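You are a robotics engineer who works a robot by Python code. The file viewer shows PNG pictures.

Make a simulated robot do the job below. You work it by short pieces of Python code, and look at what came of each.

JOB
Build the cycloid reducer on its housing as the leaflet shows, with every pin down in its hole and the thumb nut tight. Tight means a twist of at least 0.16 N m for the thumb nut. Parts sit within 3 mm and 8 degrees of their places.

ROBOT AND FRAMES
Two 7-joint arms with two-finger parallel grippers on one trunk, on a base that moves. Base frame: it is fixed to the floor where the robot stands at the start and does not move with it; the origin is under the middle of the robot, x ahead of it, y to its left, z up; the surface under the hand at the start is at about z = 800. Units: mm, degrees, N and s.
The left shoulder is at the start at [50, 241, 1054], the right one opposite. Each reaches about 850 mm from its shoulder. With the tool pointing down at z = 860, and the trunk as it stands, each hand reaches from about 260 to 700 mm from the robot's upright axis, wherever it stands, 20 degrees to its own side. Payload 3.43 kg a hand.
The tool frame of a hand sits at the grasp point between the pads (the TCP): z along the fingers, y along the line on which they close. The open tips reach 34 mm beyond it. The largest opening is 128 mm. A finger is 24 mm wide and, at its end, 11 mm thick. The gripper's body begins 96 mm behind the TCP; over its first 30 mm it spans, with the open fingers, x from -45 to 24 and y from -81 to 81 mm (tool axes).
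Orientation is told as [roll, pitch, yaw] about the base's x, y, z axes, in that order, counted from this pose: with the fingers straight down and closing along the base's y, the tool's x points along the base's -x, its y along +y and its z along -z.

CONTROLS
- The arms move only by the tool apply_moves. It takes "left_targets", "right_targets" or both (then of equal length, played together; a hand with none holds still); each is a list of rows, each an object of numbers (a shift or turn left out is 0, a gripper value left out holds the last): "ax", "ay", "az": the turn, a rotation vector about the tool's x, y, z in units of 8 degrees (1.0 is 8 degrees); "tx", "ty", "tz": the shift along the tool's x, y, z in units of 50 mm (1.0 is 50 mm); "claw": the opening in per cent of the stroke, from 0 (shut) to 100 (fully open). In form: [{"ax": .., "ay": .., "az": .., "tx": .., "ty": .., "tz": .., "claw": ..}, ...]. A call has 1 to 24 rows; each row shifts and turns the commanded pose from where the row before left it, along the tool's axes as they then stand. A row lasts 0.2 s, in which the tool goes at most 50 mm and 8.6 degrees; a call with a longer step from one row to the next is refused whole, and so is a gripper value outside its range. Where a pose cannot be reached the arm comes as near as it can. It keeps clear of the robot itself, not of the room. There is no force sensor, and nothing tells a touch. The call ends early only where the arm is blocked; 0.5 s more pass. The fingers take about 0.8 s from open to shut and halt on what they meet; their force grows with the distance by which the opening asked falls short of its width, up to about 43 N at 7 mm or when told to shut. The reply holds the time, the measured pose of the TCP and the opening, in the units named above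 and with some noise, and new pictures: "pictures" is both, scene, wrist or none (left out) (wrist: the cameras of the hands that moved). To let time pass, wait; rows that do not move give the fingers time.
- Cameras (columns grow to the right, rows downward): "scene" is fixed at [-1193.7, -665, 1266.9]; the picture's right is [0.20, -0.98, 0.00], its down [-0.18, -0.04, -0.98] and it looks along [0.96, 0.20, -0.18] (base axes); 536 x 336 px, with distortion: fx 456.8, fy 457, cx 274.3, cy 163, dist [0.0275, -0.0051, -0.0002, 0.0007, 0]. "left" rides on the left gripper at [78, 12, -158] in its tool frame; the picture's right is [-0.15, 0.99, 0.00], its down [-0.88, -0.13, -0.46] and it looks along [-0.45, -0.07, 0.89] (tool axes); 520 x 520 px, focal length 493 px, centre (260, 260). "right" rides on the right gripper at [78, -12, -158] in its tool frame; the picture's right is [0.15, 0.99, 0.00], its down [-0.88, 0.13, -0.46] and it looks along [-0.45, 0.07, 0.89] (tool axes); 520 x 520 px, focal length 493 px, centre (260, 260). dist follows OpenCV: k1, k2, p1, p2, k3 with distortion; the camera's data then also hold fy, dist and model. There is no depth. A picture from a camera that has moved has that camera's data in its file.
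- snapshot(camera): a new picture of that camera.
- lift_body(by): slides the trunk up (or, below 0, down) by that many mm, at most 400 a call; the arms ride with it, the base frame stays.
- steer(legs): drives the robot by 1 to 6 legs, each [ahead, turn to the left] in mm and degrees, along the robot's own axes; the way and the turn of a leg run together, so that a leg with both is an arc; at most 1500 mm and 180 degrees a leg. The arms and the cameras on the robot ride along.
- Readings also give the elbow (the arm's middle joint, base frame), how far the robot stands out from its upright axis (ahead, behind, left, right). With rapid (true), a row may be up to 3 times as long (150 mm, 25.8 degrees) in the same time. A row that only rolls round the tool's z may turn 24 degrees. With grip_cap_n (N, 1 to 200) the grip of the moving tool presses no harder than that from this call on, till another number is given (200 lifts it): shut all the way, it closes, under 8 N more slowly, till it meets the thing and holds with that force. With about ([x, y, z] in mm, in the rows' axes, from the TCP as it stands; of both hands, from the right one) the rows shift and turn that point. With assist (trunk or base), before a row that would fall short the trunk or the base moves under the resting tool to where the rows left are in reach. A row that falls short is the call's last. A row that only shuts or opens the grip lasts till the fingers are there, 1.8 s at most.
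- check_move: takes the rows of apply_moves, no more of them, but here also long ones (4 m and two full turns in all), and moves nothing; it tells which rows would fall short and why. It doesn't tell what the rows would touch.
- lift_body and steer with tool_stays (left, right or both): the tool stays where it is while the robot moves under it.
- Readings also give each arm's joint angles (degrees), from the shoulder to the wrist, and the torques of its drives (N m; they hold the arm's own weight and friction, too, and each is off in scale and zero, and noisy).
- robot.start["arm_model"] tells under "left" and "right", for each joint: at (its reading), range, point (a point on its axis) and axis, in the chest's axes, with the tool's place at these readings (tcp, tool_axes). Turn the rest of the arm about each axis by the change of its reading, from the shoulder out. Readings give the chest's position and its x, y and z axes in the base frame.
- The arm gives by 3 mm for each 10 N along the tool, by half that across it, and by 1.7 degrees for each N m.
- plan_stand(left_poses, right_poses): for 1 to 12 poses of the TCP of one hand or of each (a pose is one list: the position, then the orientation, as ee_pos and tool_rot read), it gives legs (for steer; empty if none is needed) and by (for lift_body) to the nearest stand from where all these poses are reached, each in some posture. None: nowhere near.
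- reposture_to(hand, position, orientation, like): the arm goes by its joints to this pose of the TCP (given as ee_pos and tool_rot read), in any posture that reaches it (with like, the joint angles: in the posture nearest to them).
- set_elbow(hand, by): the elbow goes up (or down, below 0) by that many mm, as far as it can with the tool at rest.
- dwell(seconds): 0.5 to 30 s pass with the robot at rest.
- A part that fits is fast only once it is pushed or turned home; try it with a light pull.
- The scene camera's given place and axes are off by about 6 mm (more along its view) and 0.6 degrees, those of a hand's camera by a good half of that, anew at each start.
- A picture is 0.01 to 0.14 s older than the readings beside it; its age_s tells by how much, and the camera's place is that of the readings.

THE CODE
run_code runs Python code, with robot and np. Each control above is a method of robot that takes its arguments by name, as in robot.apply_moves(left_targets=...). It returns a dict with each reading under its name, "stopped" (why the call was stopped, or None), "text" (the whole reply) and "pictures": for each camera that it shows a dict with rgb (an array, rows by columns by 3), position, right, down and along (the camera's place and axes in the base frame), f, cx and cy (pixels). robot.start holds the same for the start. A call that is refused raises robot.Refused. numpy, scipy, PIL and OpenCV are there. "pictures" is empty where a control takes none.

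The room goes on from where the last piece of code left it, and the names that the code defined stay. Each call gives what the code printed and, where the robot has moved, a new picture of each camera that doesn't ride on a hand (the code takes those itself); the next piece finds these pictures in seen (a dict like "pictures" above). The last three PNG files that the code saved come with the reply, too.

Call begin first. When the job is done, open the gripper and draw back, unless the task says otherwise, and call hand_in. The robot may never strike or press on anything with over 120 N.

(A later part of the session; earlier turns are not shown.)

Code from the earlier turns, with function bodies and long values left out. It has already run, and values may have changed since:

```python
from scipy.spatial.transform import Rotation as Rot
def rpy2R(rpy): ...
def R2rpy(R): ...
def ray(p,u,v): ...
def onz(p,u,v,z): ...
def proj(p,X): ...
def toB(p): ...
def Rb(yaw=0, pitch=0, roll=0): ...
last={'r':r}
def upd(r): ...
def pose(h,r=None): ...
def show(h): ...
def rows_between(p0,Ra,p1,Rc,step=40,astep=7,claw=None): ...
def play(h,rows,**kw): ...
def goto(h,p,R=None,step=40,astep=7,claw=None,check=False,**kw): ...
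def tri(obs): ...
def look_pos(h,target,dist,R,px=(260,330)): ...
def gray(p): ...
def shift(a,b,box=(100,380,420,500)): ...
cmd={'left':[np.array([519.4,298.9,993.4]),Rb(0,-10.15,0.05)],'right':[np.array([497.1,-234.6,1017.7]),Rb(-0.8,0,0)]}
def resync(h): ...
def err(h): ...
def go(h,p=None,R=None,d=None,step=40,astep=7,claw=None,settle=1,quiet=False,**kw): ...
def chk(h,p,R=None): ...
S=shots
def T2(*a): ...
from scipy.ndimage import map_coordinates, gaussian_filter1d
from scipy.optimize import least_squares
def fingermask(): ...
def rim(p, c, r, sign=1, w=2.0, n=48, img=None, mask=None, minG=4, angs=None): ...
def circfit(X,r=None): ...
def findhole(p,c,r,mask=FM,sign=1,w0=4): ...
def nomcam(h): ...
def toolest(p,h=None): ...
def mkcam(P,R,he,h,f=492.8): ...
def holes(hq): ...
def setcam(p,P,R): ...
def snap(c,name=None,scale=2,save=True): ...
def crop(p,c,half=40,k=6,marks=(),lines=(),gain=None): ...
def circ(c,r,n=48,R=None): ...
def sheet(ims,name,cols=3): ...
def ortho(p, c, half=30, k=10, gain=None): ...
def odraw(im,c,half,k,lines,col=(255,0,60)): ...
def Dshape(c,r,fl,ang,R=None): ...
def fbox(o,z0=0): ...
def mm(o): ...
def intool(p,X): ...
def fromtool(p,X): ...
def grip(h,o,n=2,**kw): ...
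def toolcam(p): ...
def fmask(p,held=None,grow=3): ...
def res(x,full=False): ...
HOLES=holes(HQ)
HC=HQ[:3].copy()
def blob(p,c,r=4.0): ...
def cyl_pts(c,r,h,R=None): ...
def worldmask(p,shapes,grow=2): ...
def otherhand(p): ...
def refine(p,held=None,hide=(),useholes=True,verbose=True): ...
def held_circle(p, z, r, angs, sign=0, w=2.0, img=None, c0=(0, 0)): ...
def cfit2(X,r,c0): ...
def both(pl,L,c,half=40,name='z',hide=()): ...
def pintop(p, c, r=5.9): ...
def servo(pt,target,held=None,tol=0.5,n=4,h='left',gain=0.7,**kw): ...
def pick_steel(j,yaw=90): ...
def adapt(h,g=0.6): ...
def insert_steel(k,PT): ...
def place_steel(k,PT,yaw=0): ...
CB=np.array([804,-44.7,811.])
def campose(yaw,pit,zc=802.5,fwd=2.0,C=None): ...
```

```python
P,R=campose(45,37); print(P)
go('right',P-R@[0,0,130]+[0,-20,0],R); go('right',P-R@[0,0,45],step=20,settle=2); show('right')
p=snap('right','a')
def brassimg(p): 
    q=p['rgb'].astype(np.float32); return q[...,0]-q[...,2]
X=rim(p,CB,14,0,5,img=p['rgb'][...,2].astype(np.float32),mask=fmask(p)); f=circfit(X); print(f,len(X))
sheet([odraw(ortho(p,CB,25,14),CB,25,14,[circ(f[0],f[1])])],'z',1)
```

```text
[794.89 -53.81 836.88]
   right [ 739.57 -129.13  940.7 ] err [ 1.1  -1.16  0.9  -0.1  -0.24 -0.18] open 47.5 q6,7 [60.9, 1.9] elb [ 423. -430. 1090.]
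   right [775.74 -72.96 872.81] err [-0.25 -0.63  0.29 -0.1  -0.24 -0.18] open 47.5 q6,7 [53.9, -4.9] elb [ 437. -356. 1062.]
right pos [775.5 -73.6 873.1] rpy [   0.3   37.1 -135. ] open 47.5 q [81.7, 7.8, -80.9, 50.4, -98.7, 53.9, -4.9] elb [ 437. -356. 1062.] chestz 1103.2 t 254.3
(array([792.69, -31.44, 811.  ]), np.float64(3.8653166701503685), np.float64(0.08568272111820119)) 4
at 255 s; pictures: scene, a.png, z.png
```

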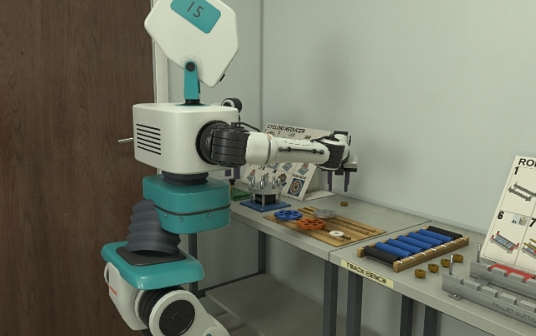

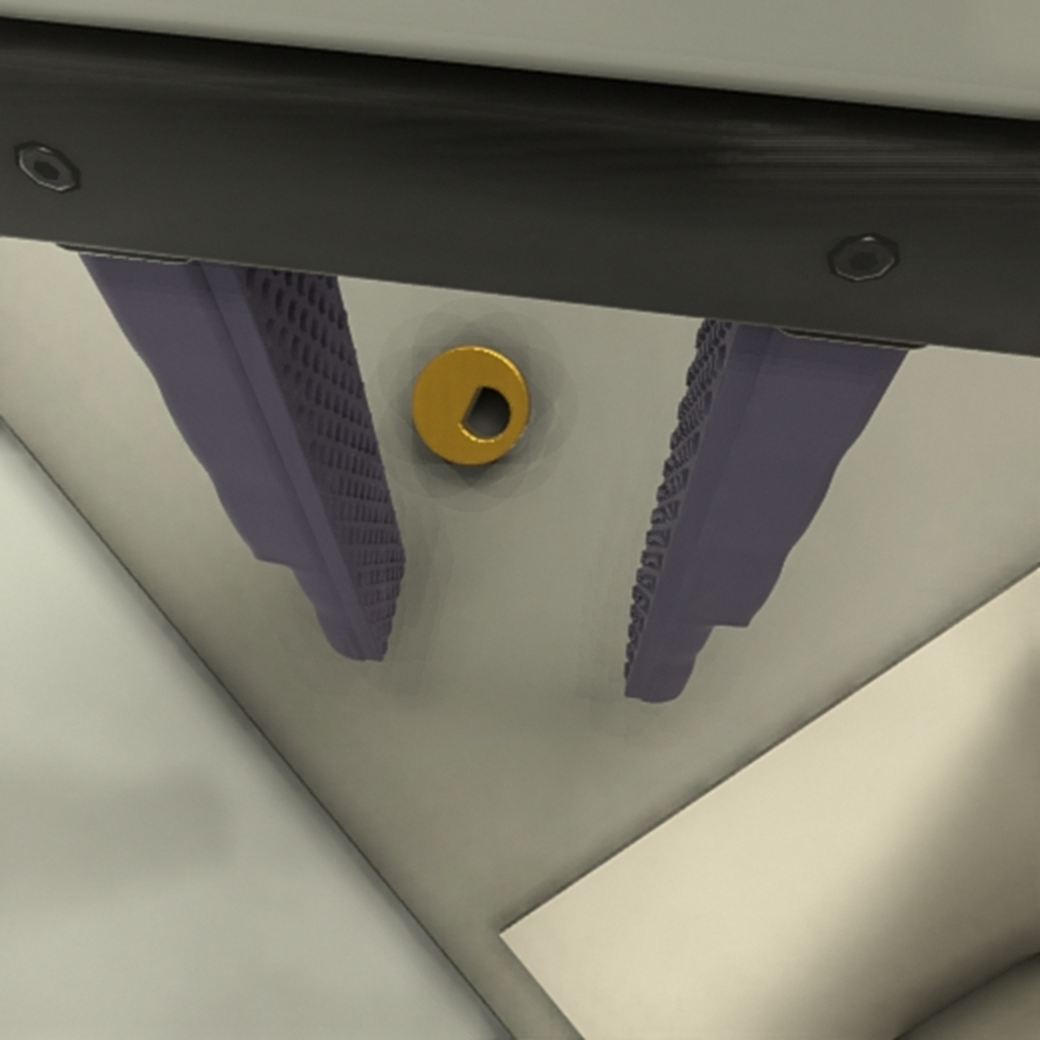

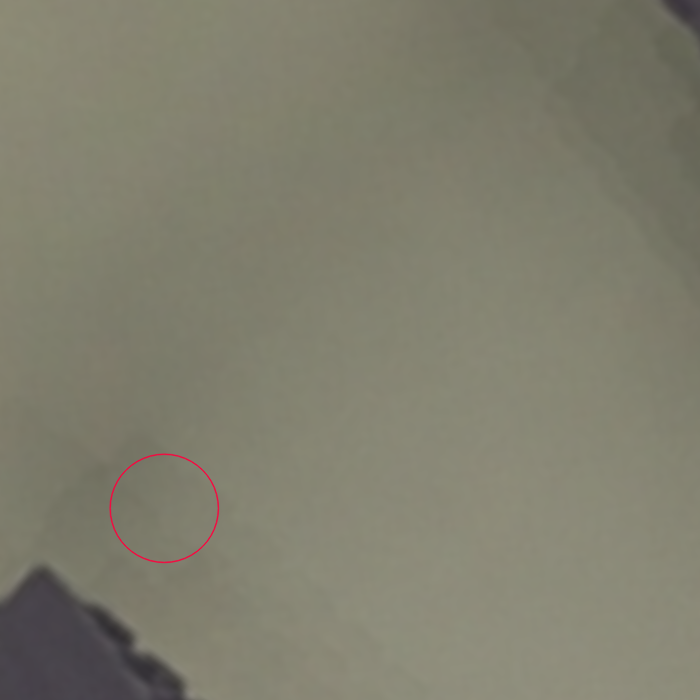

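```python
p=S['a']; print(p['position'],p['along'],p['P'],R2rpy(p['RR']))
print('cam now',onz(p,235,202.5,811),'foot corner',onz(p,250,467,801),'CB px',proj(p,CB))
for n,u,v in [('b3',453,711),('s1',740,355),('e1',768,422),('d6',643,399)]: print(n,onz(S[n],u/2-.25,v/2-.25,811))
ps=snap('scene'); ps0=S['sc']
sheet([crop(ps0,[338,198],25,12),crop(ps,[338,198],25,12)],'z',2)
```

```text
[ 740.82  -88.94 1043.72] [ 0.17  0.07 -0.98] [775.84 -74.02 873.54] [   0.38   37.02 -134.88]
cam now [ 774.23 -101.24  811.  ] foot corner [858.25  13.83 801.  ] CB px [259.69 330.88]
b3 [803.41 -46.52 811.  ]
s1 [801.03 -43.09 811.  ]
e1 [801.57 -43.86 811.  ]
d6 [799.74 -43.22 811.  ]
at 255 s; pictures: z.png
```

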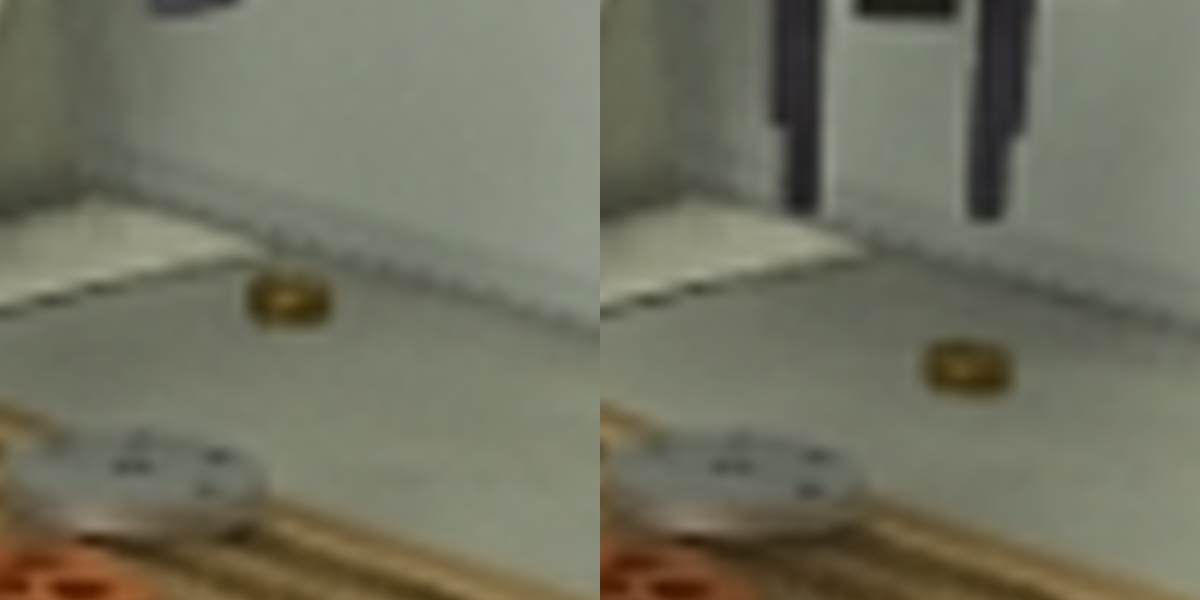

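```python
upd(robot.dwell(seconds=1.5)); p=snap('right')
def brassfit(p,c):
    c=np.array(c,float)
    for w in(5,2,1):
        X=rim(p,c,14,-1,w,img=brassimg(p),mask=fmask(p)); c,r_,e=circfit(X)
    return c,r_,e,len(X)
f=brassfit(p,[774,-101,811]); print(f); CB=f[0]
P,R=campose(45,33); print(P)
go('right',d=[0,0,20],quiet=True); go('right',P-R@[0,0,45],R,step=20,settle=2)
p=snap('right','a'); f=brassfit(p,CB); print(f)
sheet([odraw(ortho(p,CB,25,14),CB,25,14,[circ(f[0],f[1])])],'z',1)
```

```text
(array([ 763.68, -120.57,  811.  ]), np.float64(11.127372250759986), np.float64(0.060072615170605914), 5)
[ 756.29 -127.96  837.55]
   right [ 738.96 -145.29  875.29] err [-0.43  1.34  1.01 -0.18 -0.18  0.04] open 47.5 q6,7 [58.2, -0.5] elb [ 422. -431. 1072.]
(array([ 761.47, -124.54,  811.  ]), np.float64(14.054859912020973), np.float64(0.060825516666540125), 48)
at 258 s; pictures: scene, a.png, z.png
```

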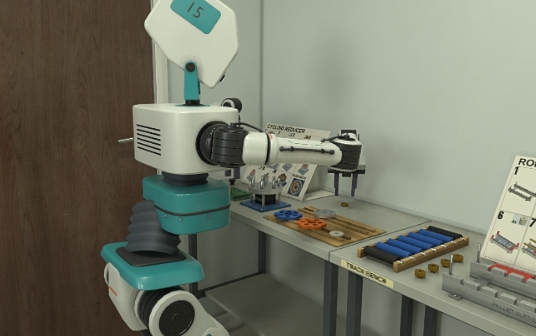

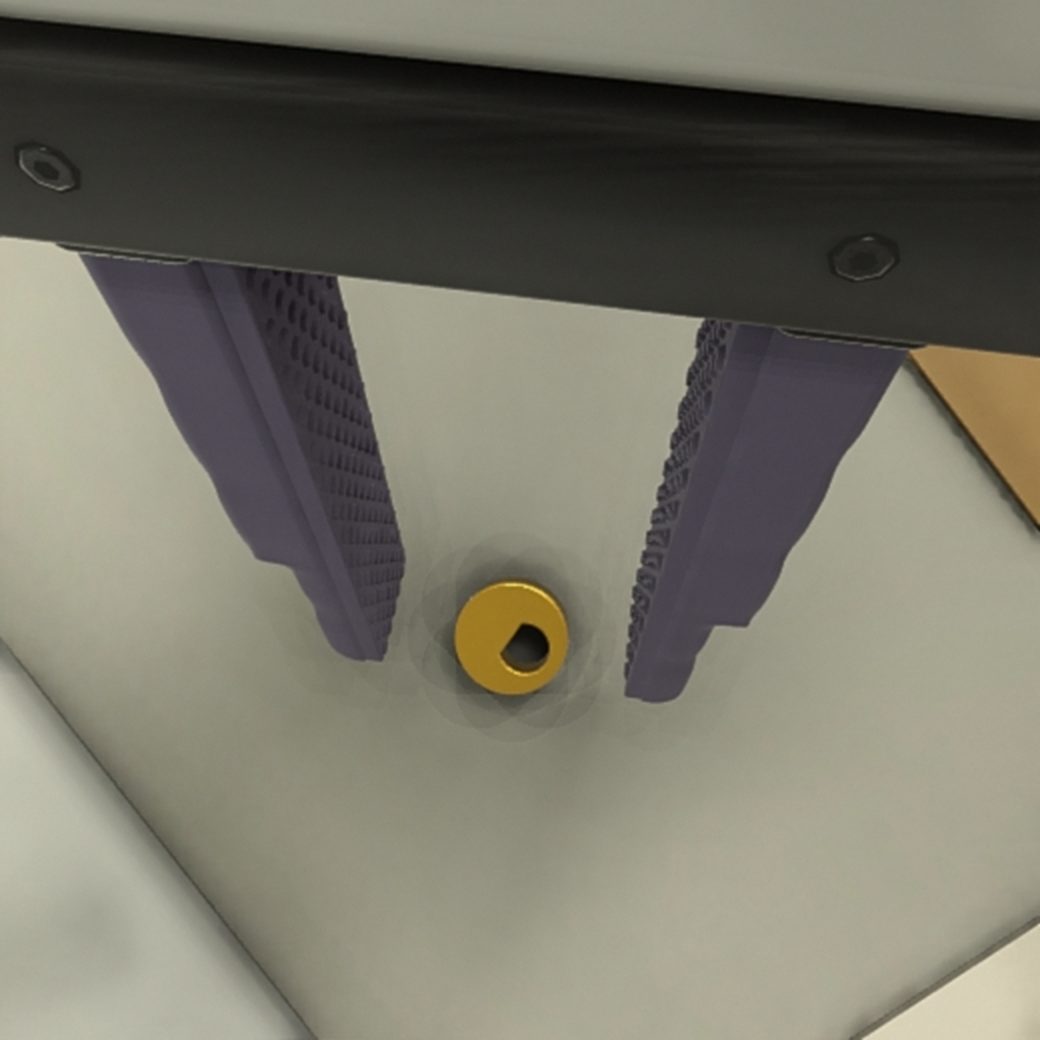

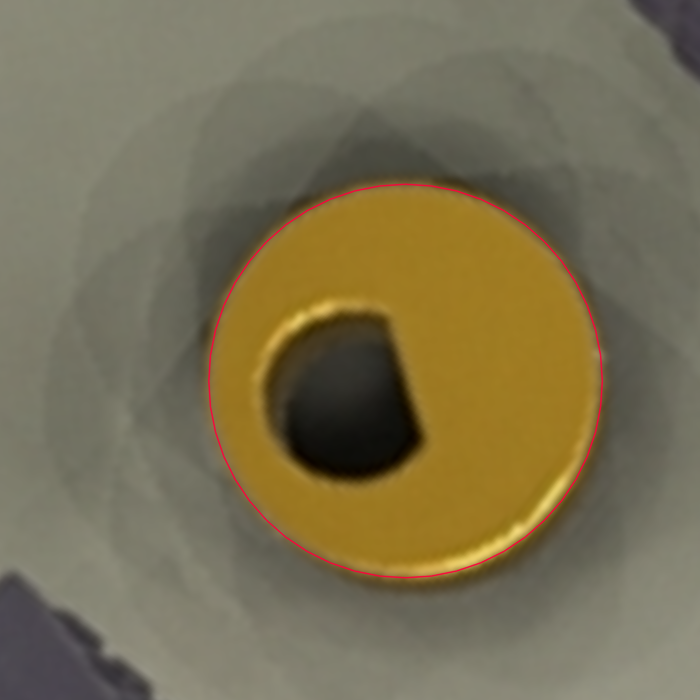

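```python
CB=f[0]
for i in range(2):
    upd(robot.dwell(seconds=1.5)); p=snap('right'); f=brassfit(p,CB); print(f)
assert np.linalg.norm(f[0]-CB)<1
P,R=campose(40,24,zc=802.5,fwd=4); print(P,chk('right',P,R))
go('right',P+[0,0,20],R,step=20,settle=2); p=snap('right'); f=brassfit(p,CB); print(f)
assert f[3]>30 and np.linalg.norm(f[0]-CB)<3
CB=f[0]; P,R=campose(40,24,zc=802.5,fwd=4)
go('right',d=P-p['P'],step=8,settle=2); p=snap('right','a'); print(p['P'],P,intool(p,CB))
```

```text
(array([ 761.51, -124.48,  811.  ]), np.float64(14.056591636921462), np.float64(0.05563937261018115), 48)
(array([ 761.53, -124.52,  811.  ]), np.float64(14.05044276803138), np.float64(0.07500375448267516), 48)
[ 756.21 -128.95  838.44] every row is in reach
   right [ 756.21 -128.95  858.44] err [ 0.94  1.56 -0.14 -0.27  0.03  0.32] open 47.5 q6,7 [65.9, -1.7] elb [ 438. -361. 1078.]
(array([ 762.57, -124.63,  811.  ]), np.float64(13.90552412093784), np.float64(0.09213319182248547), 48)
   right [ 756.59 -131.05  837.68] err [ 0.55  1.81  0.72 -0.21 -0.18  0.38] open 47.5 q6,7 [63.8, -2.1] elb [ 435. -362. 1066.]
[ 757.59 -129.93  838.75] [ 757.31 -129.04  838.44] [-4.68 -0.93 28.29]
at 263 s; pictures: scene, a.png
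```

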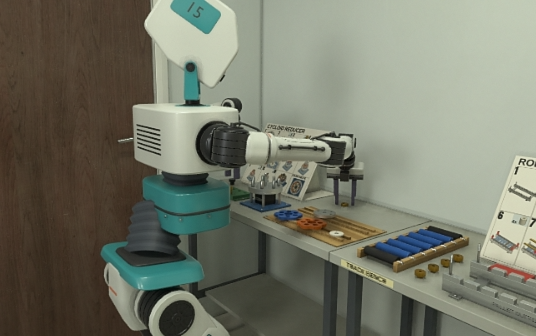

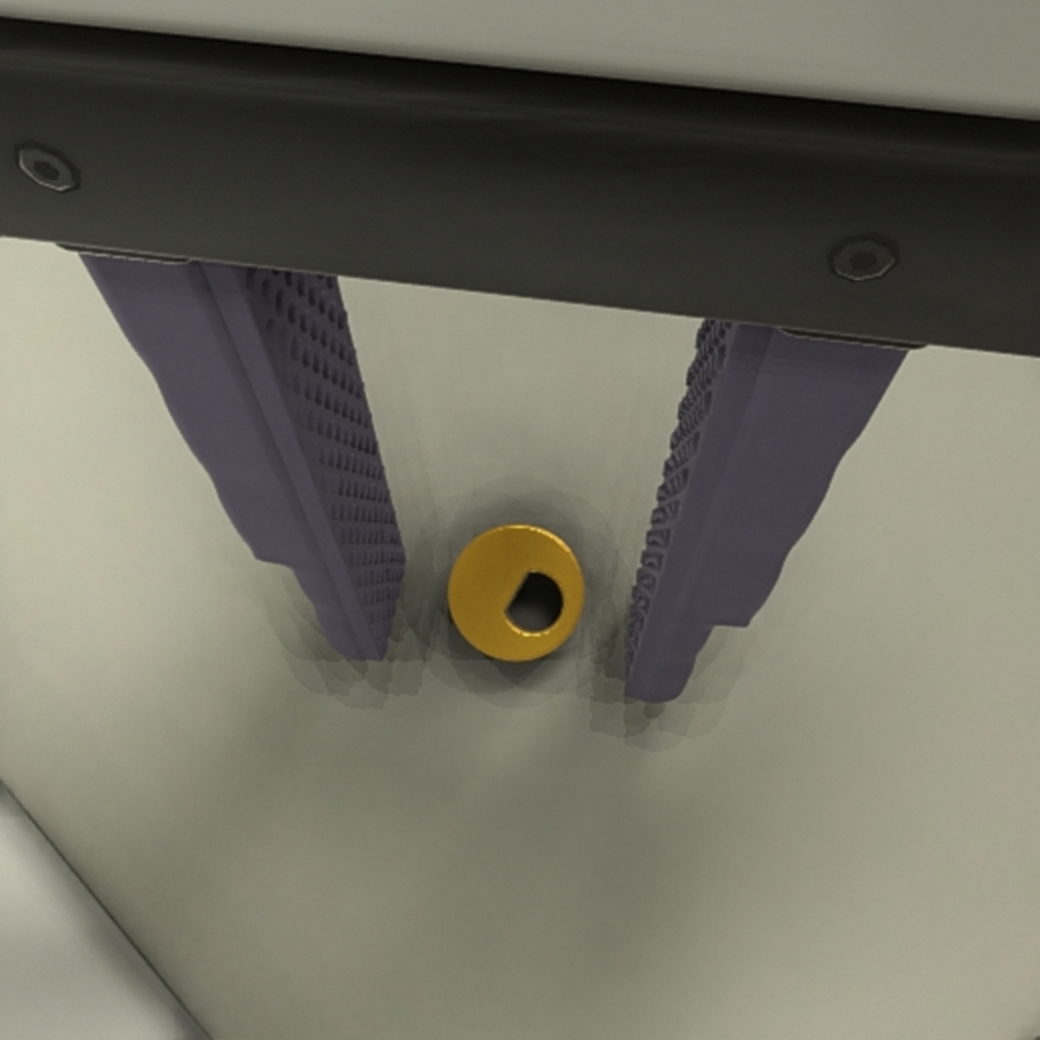

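```python
print(grip('right',0,grip_cap_n=20)); pg=snap('right'); zg=pg['P'][2]
go('right',d=[0,0,30],step=10,settle=2); p=snap('right','a')
print(last['r']['right_opening'])
go('left',[470,270,930])
```

```text
26.6
   right [ 756.59 -131.05  867.68] err [-0.48  1.32  0.22 -0.27  0.03  0.52] open 26.6 q6,7 [66.6, -1.5] elb [ 436. -366. 1082.]
26.6
   left [470. 270. 930.] err [-1.15  0.51  0.2  -0.1   0.1  -0.  ] open 49.6 q6,7 [103.9, -138.8] elb [ 237.  447. 1094.]
at 268 s; pictures: scene, a.png
```

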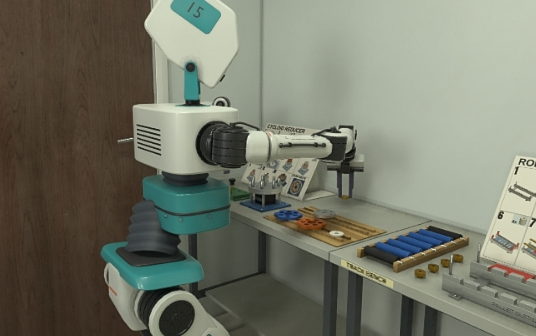

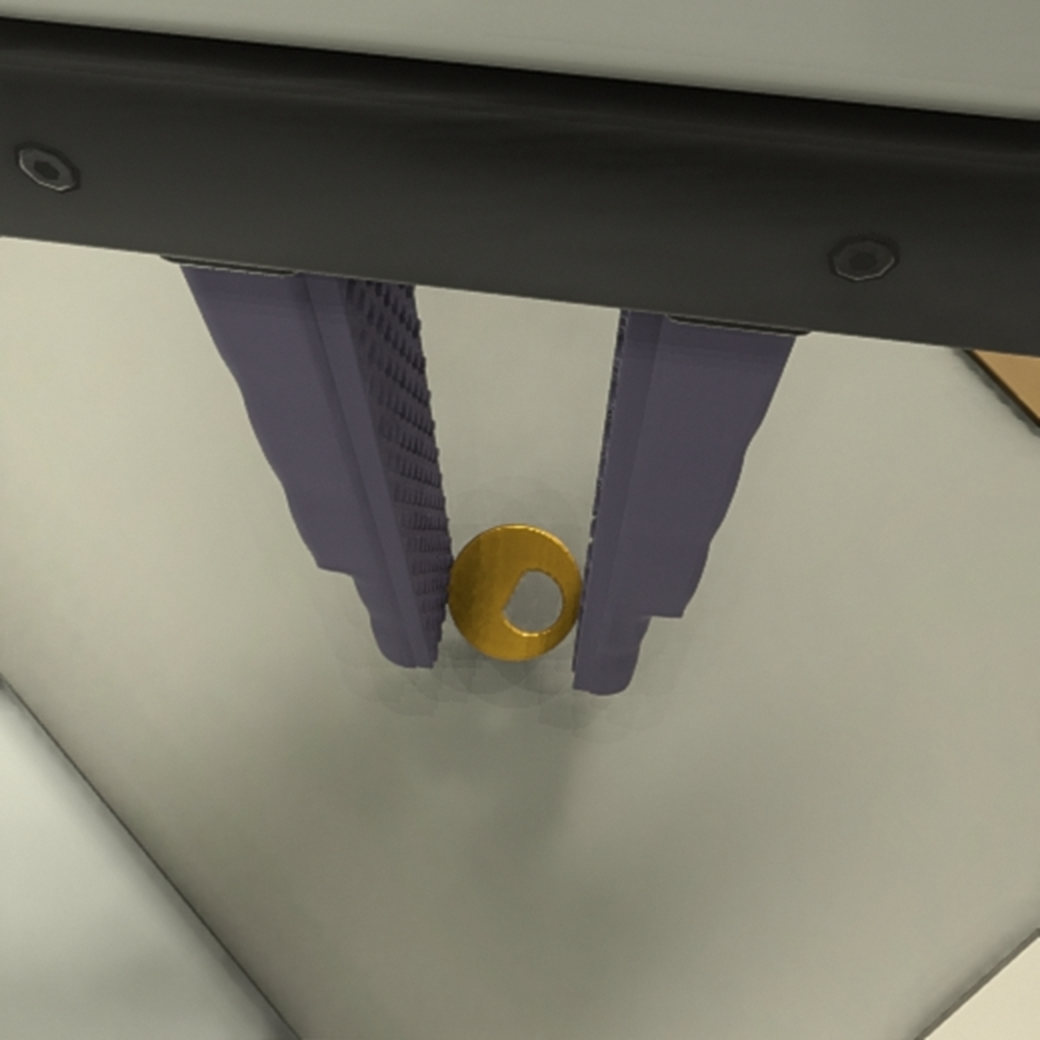

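```python
go('right',[680,-150,990])
r=upd(robot.lift_body(by=75,tool_stays='both')); resync('left');resync('right'); show('left'); show('right')
def virt(p,ref):
    q=dict(p); setcam(q,ref['P'],ref['RR']); return q
def Dfit(p,c,ang,img,sign,r=6.2,fl=4.2,mask=None):
    c=np.array(c,float)
    for w in(1.8,1.0,0.7):
        pts=[]
        out=Dshape(c,r,fl,ang)[:-1]; n1=(out-c)/r
        t=np.radians(ang); nf=np.array([np.cos(t),np.sin(t),0]); tf=np.array([-nf[1],nf[0],0]); hw=np.sqrt(r*r-fl*fl)
        samples=[(a,b,0) for a,b in zip(out[2:-2],n1[2:-2])]+[(c+fl*nf+s_*tf,nf,1) for s_ in np.linspace(-hw+0.9,hw-0.9,20)]
        ss=np.arange(-w,w+1e-6,0.05)
        for a,b,kind in samples:
            X=a+np.outer(ss,b); uv=proj(p,X)
            if mask is not None and mask[uv[:,1].astype(int),uv[:,0].astype(int)].any(): continue
            d=gaussian_filter1d(map_coordinates(img,[uv[:,1],uv[:,0]],order=3,prefilter=False),3,order=1)*20
            d=d*sign if sign else np.abs(d); k=np.argmax(d)
            if 2<k<len(ss)-3 and d[k]>3: pts.append([*X[k,:2],kind])
        pts=np.array(pts); A=pts[pts[:,2]==0,:2];B=pts[pts[:,2]==1,:2]
        s=least_squares(lambda q:np.r_[np.linalg.norm(A-q[:2],axis=1)-q[2],(B-q[:2])@[np.cos(np.radians(q[4])),np.sin(np.radians(q[4]))]-q[3]],[c[0],c[1],r,fl,ang],loss='soft_l1',f_scale=0.1)
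        c[:2]=s.x[:2]; r,fl,ang=s.x[2:]
    return c,r,fl,ang,np.median(np.abs(s.fun)),len(A),len(B)
p=snap('right'); v=virt(p,pg); fo=brassfit(v,CB); print(fo)
c0=fo[0]-4*np.array([np.cos(np.radians(-74)),np.sin(np.radians(-74)),0])
fd=Dfit(v,c0,-74,brassimg(v),1); print(fd); dd=fo[0]-fd[0]; print('ecc',np.linalg.norm(dd),np.degrees(np.arctan2(dd[1],dd[0])))
sheet([odraw(ortho(v,fo[0],18,20),fo[0],18,20,[circ(fo[0],fo[1]),Dshape(*fd[:4])])],'z',1)
```

```text
right [ 680. -150.  990.] err [-0.78 -0.56 -1.2  -0.27  0.03  0.52] open 26.6 q6,7 [79.0, 13.5] elb [ 420. -436. 1141.]
left pos [469.2 270.  929.9] rpy [-0.1 -0.1 -0.2] open 49.6 q [71.5, 76.6, -70.6, 117.1, -93.2, 93.0, -139.5] elb [ 226.  448. 1152.] chestz 1173.7 t 270.6
right pos [ 679.6 -150.4  990.1] rpy [   0.2   23.8 -139.4] open 26.6 q [90.7, 24.8, -85.3, 80.4, -96.5, 71.9, 15.1] elb [ 418. -442. 1178.] chestz 1173.7 t 270.6
(array([ 762.84, -124.94,  811.  ]), np.float64(13.716061048607639), np.float64(0.04233794749840225), 28)
(array([ 761.45, -121.09,  811.  ]), np.float64(6.383041061822045), np.float64(4.542091108356556), np.float64(-71.50323728721041), np.float64(0.004086880198759246), 36, 20)
ecc 4.091154555831549 -70.15010043360081
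at 271 s; pictures: scene, z.png
```

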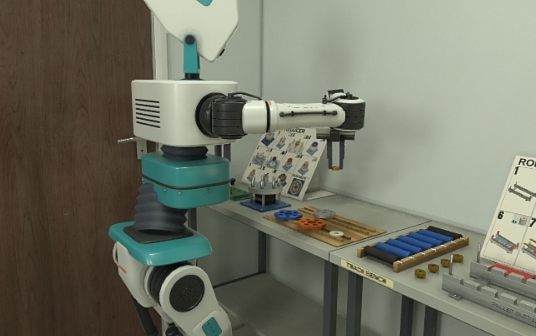

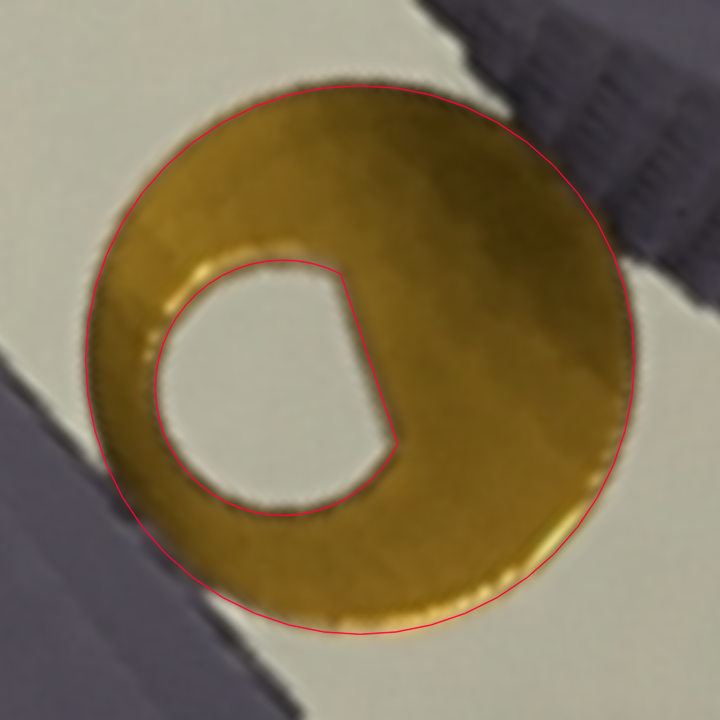

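```python
def Rz(a): return Rot.from_euler('z',a,degrees=True).as_matrix()
PTb=intool(pg,np.r_[fd[0][:2],800.5]); PTt=intool(pg,fd[0]); Rt=Rz(-89.9-fd[3])@pg['RR']; print(PTb,R2rpy(Rt))
HELD=[np.array([intool(pg,x_) for x_ in cyl_pts(np.r_[fo[0][:2],800],14.5,11.5)])]
ROBSL=Rb(-62,-52); POBSL=look_pos('left',HC+[0,0,25],345,ROBSL,(260,320)); print(POBSL,chk('left',POBSL,ROBSL))
P=HC+[0,0,47+25]-Rt@PTb; print(P,chk('right',P,Rt))
go('right',P+[0,0,20],Rt); go('right',P,settle=2); show('right')
p=refine(snap('right','a'),held=HELD); print(fromtool(p,PTb)-HC,R2rpy(p['RR']))
```

```text
[-7.25 -4.22 38.5 ] [   0.23   23.91 -157.79]
[454.64 194.55 971.6 ] left hand would fall short: row 3, 4, 5, 6 (row 3: joint 7 at its end (1 is at the shoulder); short by 3.0 mm and 3.0 degrees; another posture of the arm reaches the last pose; with assist the robot looks for a place from which the rows are in reach)
[515.72  47.88 985.72] every row is in reach
   right [ 515.72   47.88 1005.72] err [ 1.16  1.03  1.48  0.1  -0.17 -0.3 ] open 26.6 q6,7 [84.6, 74.1] elb [ 435. -283. 1216.]
  large err right [ 1.38  2.92  0.88 -0.02 -0.11 -0.14]
right pos [517.1  50.8 986.6] rpy [   0.3   24.  -157.9] open 26.6 q [95.3, -5.0, -90.0, 91.3, -108.0, 83.0, 75.0] elb [ 437. -285. 1202.] chestz 1175.6 t 273.2
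   refine right [-1.11  0.25  0.21  0.    0.05 -0.01] [87, 19, 15, 17, 14] med 0.16
[ 0.1   2.28 73.4 ] [   0.24   23.97 -157.88]
at 273 s; pictures: scene, a.png
```

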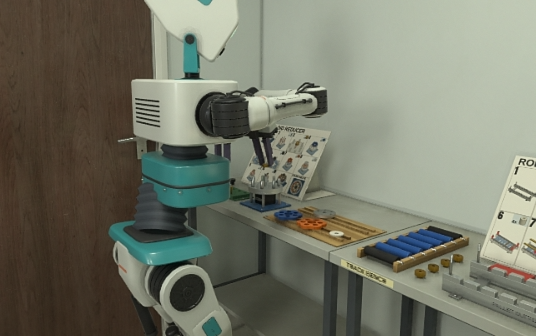

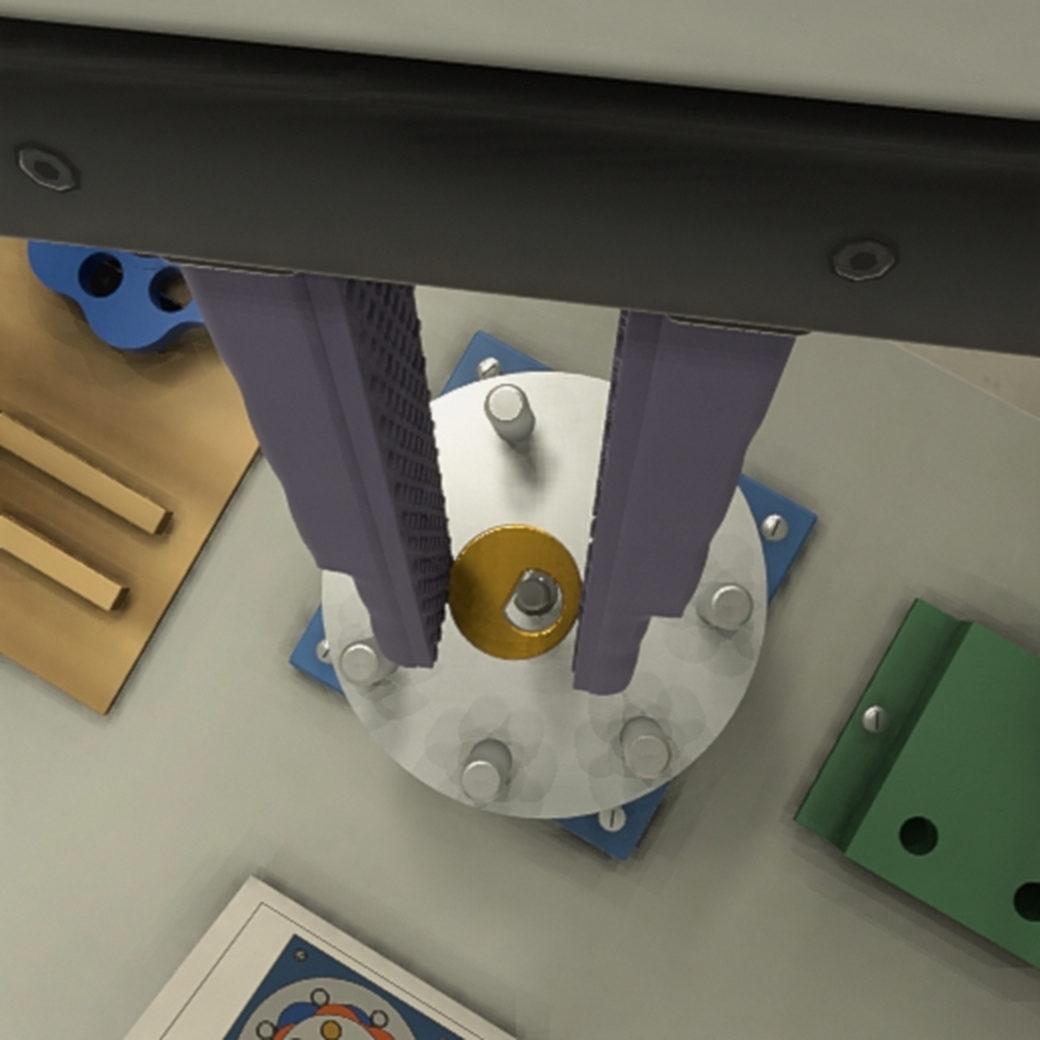

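```python
vv=virt(S['a'],pg); u_,v_=proj(vv,fd[0]); mid=onz(vv,u_,v_,805.7); print(mid-fd[0])
PTb=intool(pg,np.r_[mid[:2],800.5])
p,X,e=servo(PTb,HC,HELD,h='right',n=1)
go('right',d=e+[0,0,HC[2]+51-X[2]],step=10,settle=2,quiet=True)
p,X,e=servo(PTb,HC,HELD,h='right',tol=0.6)
go('right',d=e*0.5+[0,0,HC[2]+38.5-X[2]],step=4,settle=2,quiet=True)
p,X,e=servo(PTb,HC,HELD,h='right',tol=0.3,n=5)
c=HC+[0,0,40]
sheet([odraw(ortho(p,c,18,20),c,18,20,[Dshape(c,6,4,-89.9)])],'z',1)
```

```text
[ 0.26 -0.11 -5.3 ]
   servo 0 err [-0.31 -2.09] height 73.39
   servo 0 err [-0.74  1.11] height 50.58
   servo 1 err [-0.6  -0.31] height 50.26
  large err right [ 2.6   1.02  0.37 -0.02 -0.11 -0.24]
   servo 2 err [-0.01  0.49] height 50.12
   servo 0 err [ 0.38 -0.  ] height 38.8
   servo 1 err [0.43 0.06] height 38.89
   servo 2 err [0.4  0.08] height 38.89
  large err right [ 2.32  1.56  0.39 -0.02 -0.11 -0.14]
   servo 3 err [-0.53 -0.15] height 38.81
  large err right [ 2.82  1.52  0.39 -0.02 -0.11 -0.24]
   servo 4 err [-0.66  0.03] height 38.84
at 280 s; pictures: scene, z.png
```

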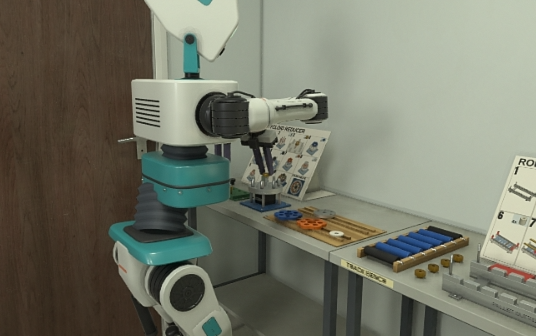

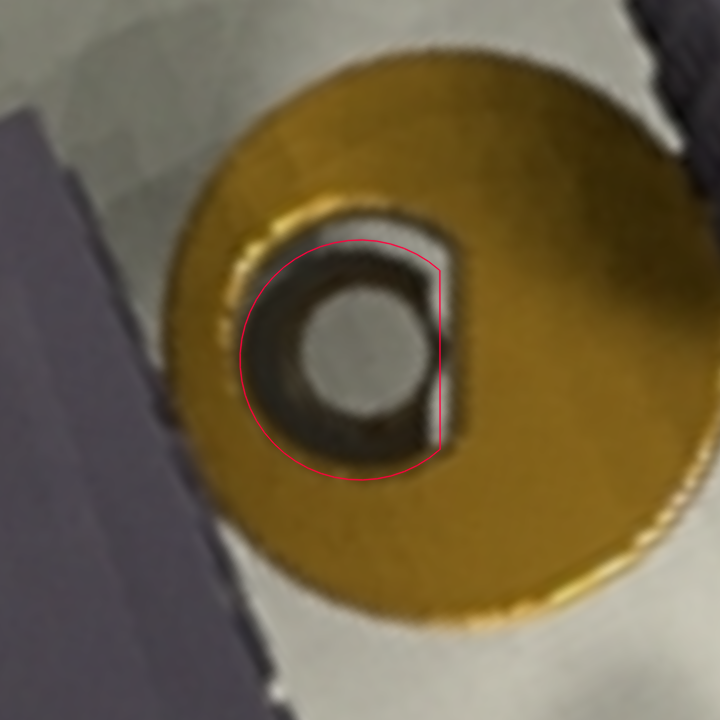

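```python
dz0=p['P'][2]-cmd['right'][0][2]
go('right',d=[-0.75,0.1,-1.5],settle=2,quiet=True); p,X,e=servo(PTb,HC,HELD,h='right',n=1)
go('right',d=e*0.5+[0,0,HC[2]+30.5-X[2]],step=2,settle=2,quiet=True)
p,X,e=servo(PTb,HC,HELD,h='right',n=1); print('push',p['P'][2]-cmd['right'][0][2]-dz0)
c=HC+[0,0,40]
sheet([odraw(ortho(p,c,18,20),c,18,20,[Dshape(c,6,4,-89.9)]),crop(toolcam(p),PTt,45,8,lines=[np.array([intool(pg,x_) for x_ in Dshape(*fd[:4])])])],'z',2)
```

```text
servo 0 err [0.53 0.28] height 36.6
   servo 0 err [-0.24 -0.14] height 31.16
push -0.08427186901974437
at 282 s; pictures: scene, z.png
```

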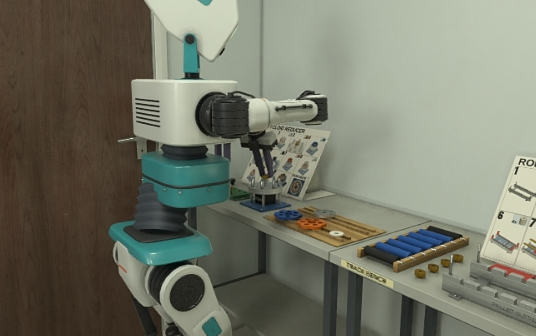

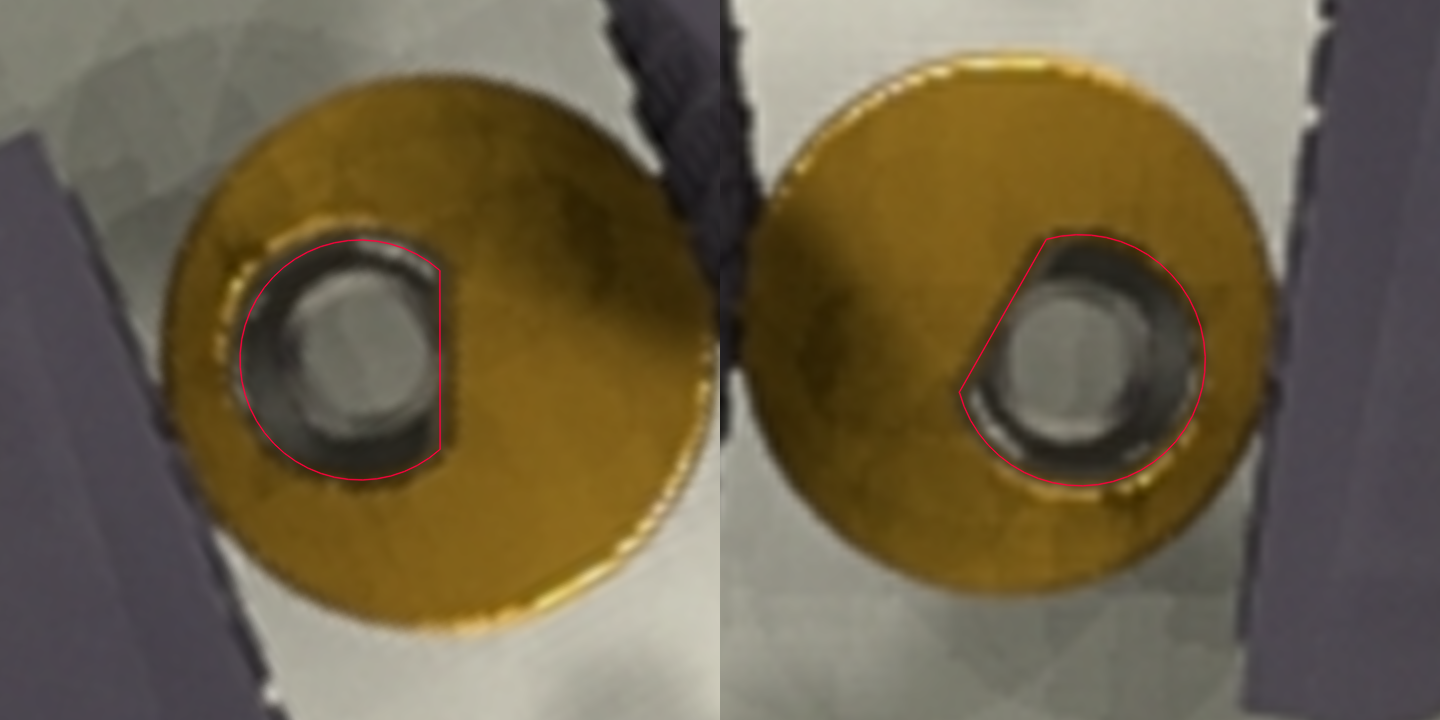

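```python
for hz in (20,8,-1.0):
    go('right',d=[0,0,HC[2]+hz-X[2]],step=4,settle=2,quiet=True)
    p,X,e=servo(PTb,HC,HELD,h='right',n=1); push=p['P'][2]-cmd['right'][0][2]-dz0; print('push',push)
    if push>2.5: break
if X[2]-HC[2]<1.5:
    go('right',d=[0,0,0.8],quiet=True); grip('right',38); go('right',d=[0,0,60],step=15,settle=2)
p=refine(snap('right','a'))
```

```text
large err right [ 2.97  1.52 -0.55 -0.02 -0.11 -0.24]
   servo 0 err [-0.24 -0.27] height 19.77
push -0.31601136391122964
   servo 0 err [ 0.08 -0.14] height 7.34
push -0.9860933906422815
  large err right [ 2.98  1.66  0.45  0.06 -0.08 -0.2 ]
   servo 0 err [-0.27 -0.17] height 1.01
push 1.0100378442990632
  large err right [ 2.98  1.66 -0.35  0.06 -0.08 -0.2 ]
  large err right [ 2.95  2.16  1.35  0.06 -0.08 -0.2 ]
   refine right [-0.54  0.41 -0.36  0.01  0.02  0.01] [84, 15, 15, 12] med 0.17
at 288 s; pictures: scene, a.png
```

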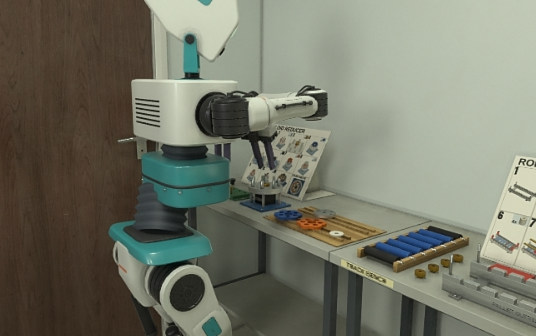

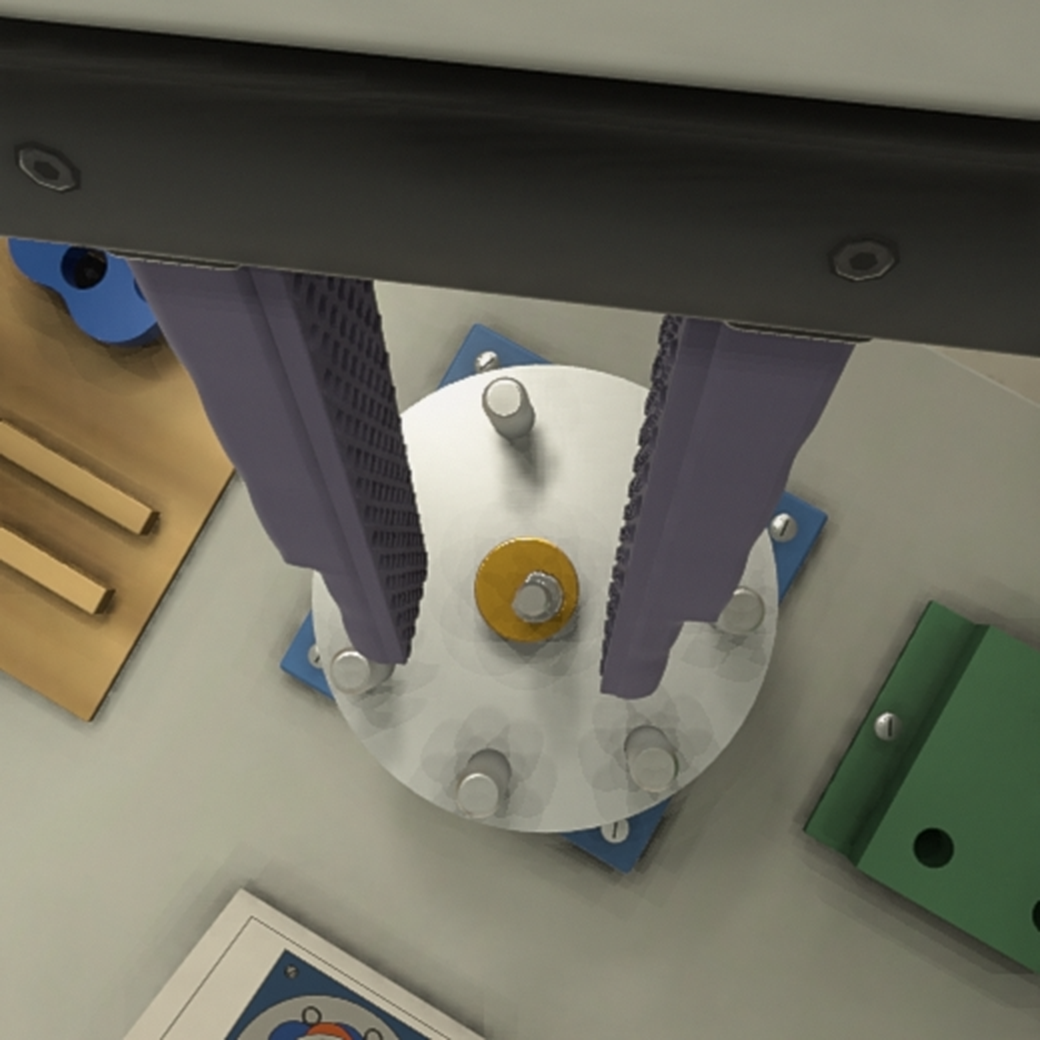

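```python
adapt('right',1.0)
EXTRA=[cyl_pts(HC+[0,-4,0],14.5,11)]
go('right',d=[0,0,30]); go('right',[485,-135,990],Rb(-120,0),claw=100,astep=8); go('right',[480,-135,910],Rb(-90,0),settle=2); adapt('right')
p=snap('right','b4')
print('blue',T2(('b1',390,771),('b4',*(2*proj(p,onz(S['b1'],195,385.5,821)))) ))
for n in('b1','b4'):
    q=S[n]
    for z in (818,820,822):
        c=onz(S['b1'],195,385.5,z); img=q['rgb'][...,2].astype(np.float32)-q['rgb'][...,0]
        for w in (4,1.5): X=rim(q,c,14.2,1,w,img=img); c,r_,e=circfit(X)
        print(n,c,r_,e)
```

```text
right [ 517.2    49.31 1005.  ] err [-1.2   0.02 -0.9   0.06 -0.08 -0.2 ] open 37.8 q6,7 [84.7, 74.4] elb [ 437. -288. 1210.]
   right [ 485. -135.  990.] err [-0.45 -0.73 -1.6   0.48 -0.16 -0.3 ] open 127.7 q6,7 [94.5, 22.2] elb [ 422. -431. 1196.]
  large err right [-2.88 -1.43 -1.5  -0.2   0.   -0.3 ]
blue [ 477.26 -135.39  821.55]
b1 [ 478.13 -134.59  818.  ] 14.198507713111916 0.05029991854004301
b1 [ 477.75 -134.9   820.  ] 14.132730897235644 0.032393991893933105
b1 [ 477.38 -135.23  822.  ] 14.08125871237076 0.04218417004475761
b4 [ 477.64 -136.98  818.  ] 14.336272086903923 0.047982938876459436
b4 [ 477.55 -136.37  820.  ] 14.221612600339066 0.03563365760299764
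b4 [ 477.42 -135.77  822.  ] 14.103675739946842 0.04828653389715498
at 292 s; pictures: scene, b4.png
```

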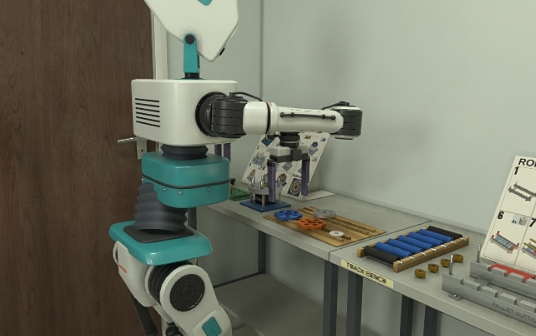

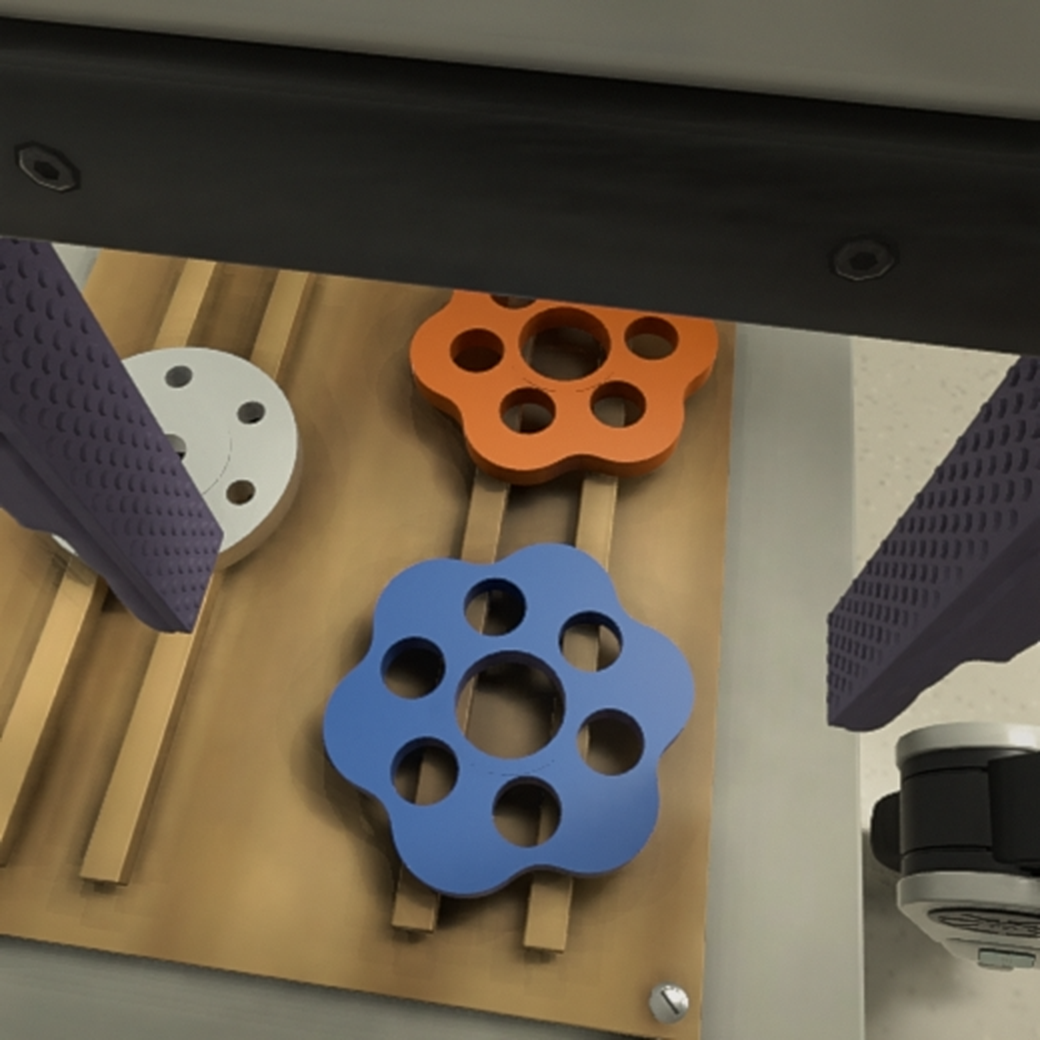

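```python
def cycl(c,ph,rp=6.3,n=360,R_=50,e=4,normals=False):
    t=np.linspace(0,2*np.pi,n+1); x_=R_*np.cos(t)-e*np.cos(7*t); y_=R_*np.sin(t)-e*np.sin(7*t)
    dx=-R_*np.sin(t)+7*e*np.sin(7*t); dy=R_*np.cos(t)-7*e*np.cos(7*t); L_=np.hypot(dx,dy); nx,ny=dy/L_,-dx/L_
    X=np.stack([x_-rp*nx,y_-rp*ny,0*t],1)@Rz(ph).T+np.asarray(c,float)
    return (X,np.stack([nx,ny,0*t],1)@Rz(ph).T) if normals else X
def ring(c,r,ph,n=6): return np.array([np.asarray(c,float)+r*np.array([np.cos(np.radians(ph+360/n*i)),np.sin(np.radians(ph+360/n*i)),0]) for i in range(n)])
def discfit(p,c,ph,hoff,img,mask=None,rh=8.6,Rh=26,rb=14.15,ws=(3,1.5,0.8),free=True):
    # ph: direction of a valley; holes at ph+hoff. Uses the near (camera side) rims of the holes, which are free of wall views
    c=np.array(c,float); q=np.array([c[0],c[1],ph,Rh,rh,rb])
    for w in ws:
        cs=list(ring([q[0],q[1],c[2]],q[3],q[2]+hoff))+[np.r_[q[:2],c[2]]]; E=[]
        for i,cc in enumerate(cs):
            d=p['position']-cc; a=np.degrees(np.arctan2(d[1],d[0]))
            E.append(rim(p,cc,q[4] if i<6 else q[5],1,w,img=img,mask=mask,angs=a+np.arange(-75,76,5)))
        def f(q):
            cs=list(ring([q[0],q[1],0],q[3],q[2]+hoff))+[np.r_[q[:2],0]]
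            return np.concatenate([np.linalg.norm(X[:,:2]-cs[i][:2],axis=1)-(q[4] if i<6 else q[5]) for i,X in enumerate(E) if len(X)]+[(q[4:]-[rh,rb])*(1 if free else 10)])
        s=least_squares(f,q,loss='soft_l1',f_scale=0.1); q=s.x
    return q,np.median(np.abs(s.fun)),[len(X) for X in E]
def blueimg(p): q=p['rgb'].astype(np.float32); return q[...,2]-q[...,0]
def orimg(p): q=p['rgb'].astype(np.float32); return q[...,0]-q[...,2]*0.5-q[...,1]
ims=[]
for n in('b1','b4'):
    p=S[n]; h1=onz(S['b4'],247,303,821.5); c=np.array([477.4,-135.5,821.5]); ph=np.degrees(np.arctan2(*(h1-c)[[1,0]]))
    q,e,ns=discfit(p,c,ph,0,blueimg(p)); print(n,q,e,ns); c=np.r_[q[:2],821.5]
    ims.append(odraw(ortho(p,c,55,8),c,55,8,[cycl(c,q[2]),circ(c,q[5])]+[circ(x_,q[4]) for x_ in ring(c,q[3],q[2])]))
sheet(ims,'z',2); BQ=q
PINS2=HOLES[:,:2]-HC[:2]
def clearance(dc,ph,axis,s_):
    # closing axis direction 'axis' (deg), finger centre line offset s_ (left of axis) from the disc centre
    a=np.array([np.cos(np.radians(axis)),np.sin(np.radians(axis))]); b=np.array([-a[1],a[0]])
    O=cycl([0,0,0],ph)[:,:2]; A=O@a; B=O@b; m=np.abs(B-s_)<12; out=[]
    PA=(PINS2-dc)@a; PB=(PINS2-dc)@b
    for sg in(1,-1):
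        i=np.argmax(np.where(m,sg*A,-99)); a0_=sg*A[i]
        da=np.maximum(np.maximum(a0_-sg*PA,sg*PA-(a0_+18)),0); db=np.maximum(np.abs(PB-s_)-12.3,0)
        out+=[a0_,B[i]-s_,np.hypot(da,db).min()-6]
    return np.array(out)
for s_ in(-5,-6,-7,-8,-9): print('blue',s_,clearance(np.array([0,-4]),-90,0,s_))
for s_ in(-12,-13,-14,-15,-16): print('orange',s_,clearance(np.array([0,4]),0,0,s_))
```

```text
b1 [ 477.39 -135.22  -72.86   27.11    8.3    13.98] 0.04927499502910315 [31, 31, 31, 31, 31, 31, 31]
b4 [ 477.51 -135.8   -72.94   27.07    8.34   14.05] 0.050776230612445516 [31, 31, 31, 31, 31, 31, 31]
blue -5 [47.7   5.    1.93 47.7   5.    1.82]
blue -6 [47.7   6.    2.93 47.7   6.    2.82]
blue -7 [47.7   7.    3.93 47.7   7.    3.82]
blue -8 [47.7   8.    4.91 47.7   8.    4.82]
blue -9 [47.7   9.    4.3  47.7   9.    4.41]
orange -12 [43.75 -2.61  0.93 43.75 -2.61  0.82]
orange -13 [43.75 -1.61  1.93 43.75 -1.61  1.82]
orange -14 [43.75 -0.61  2.93 43.75 -0.61  2.82]
orange -15 [43.75  0.39  3.13 43.75  0.39  3.24]
orange -16 [43.75  1.39  2.27 43.75  1.39  2.38]
at 292 s; pictures: z.png
```

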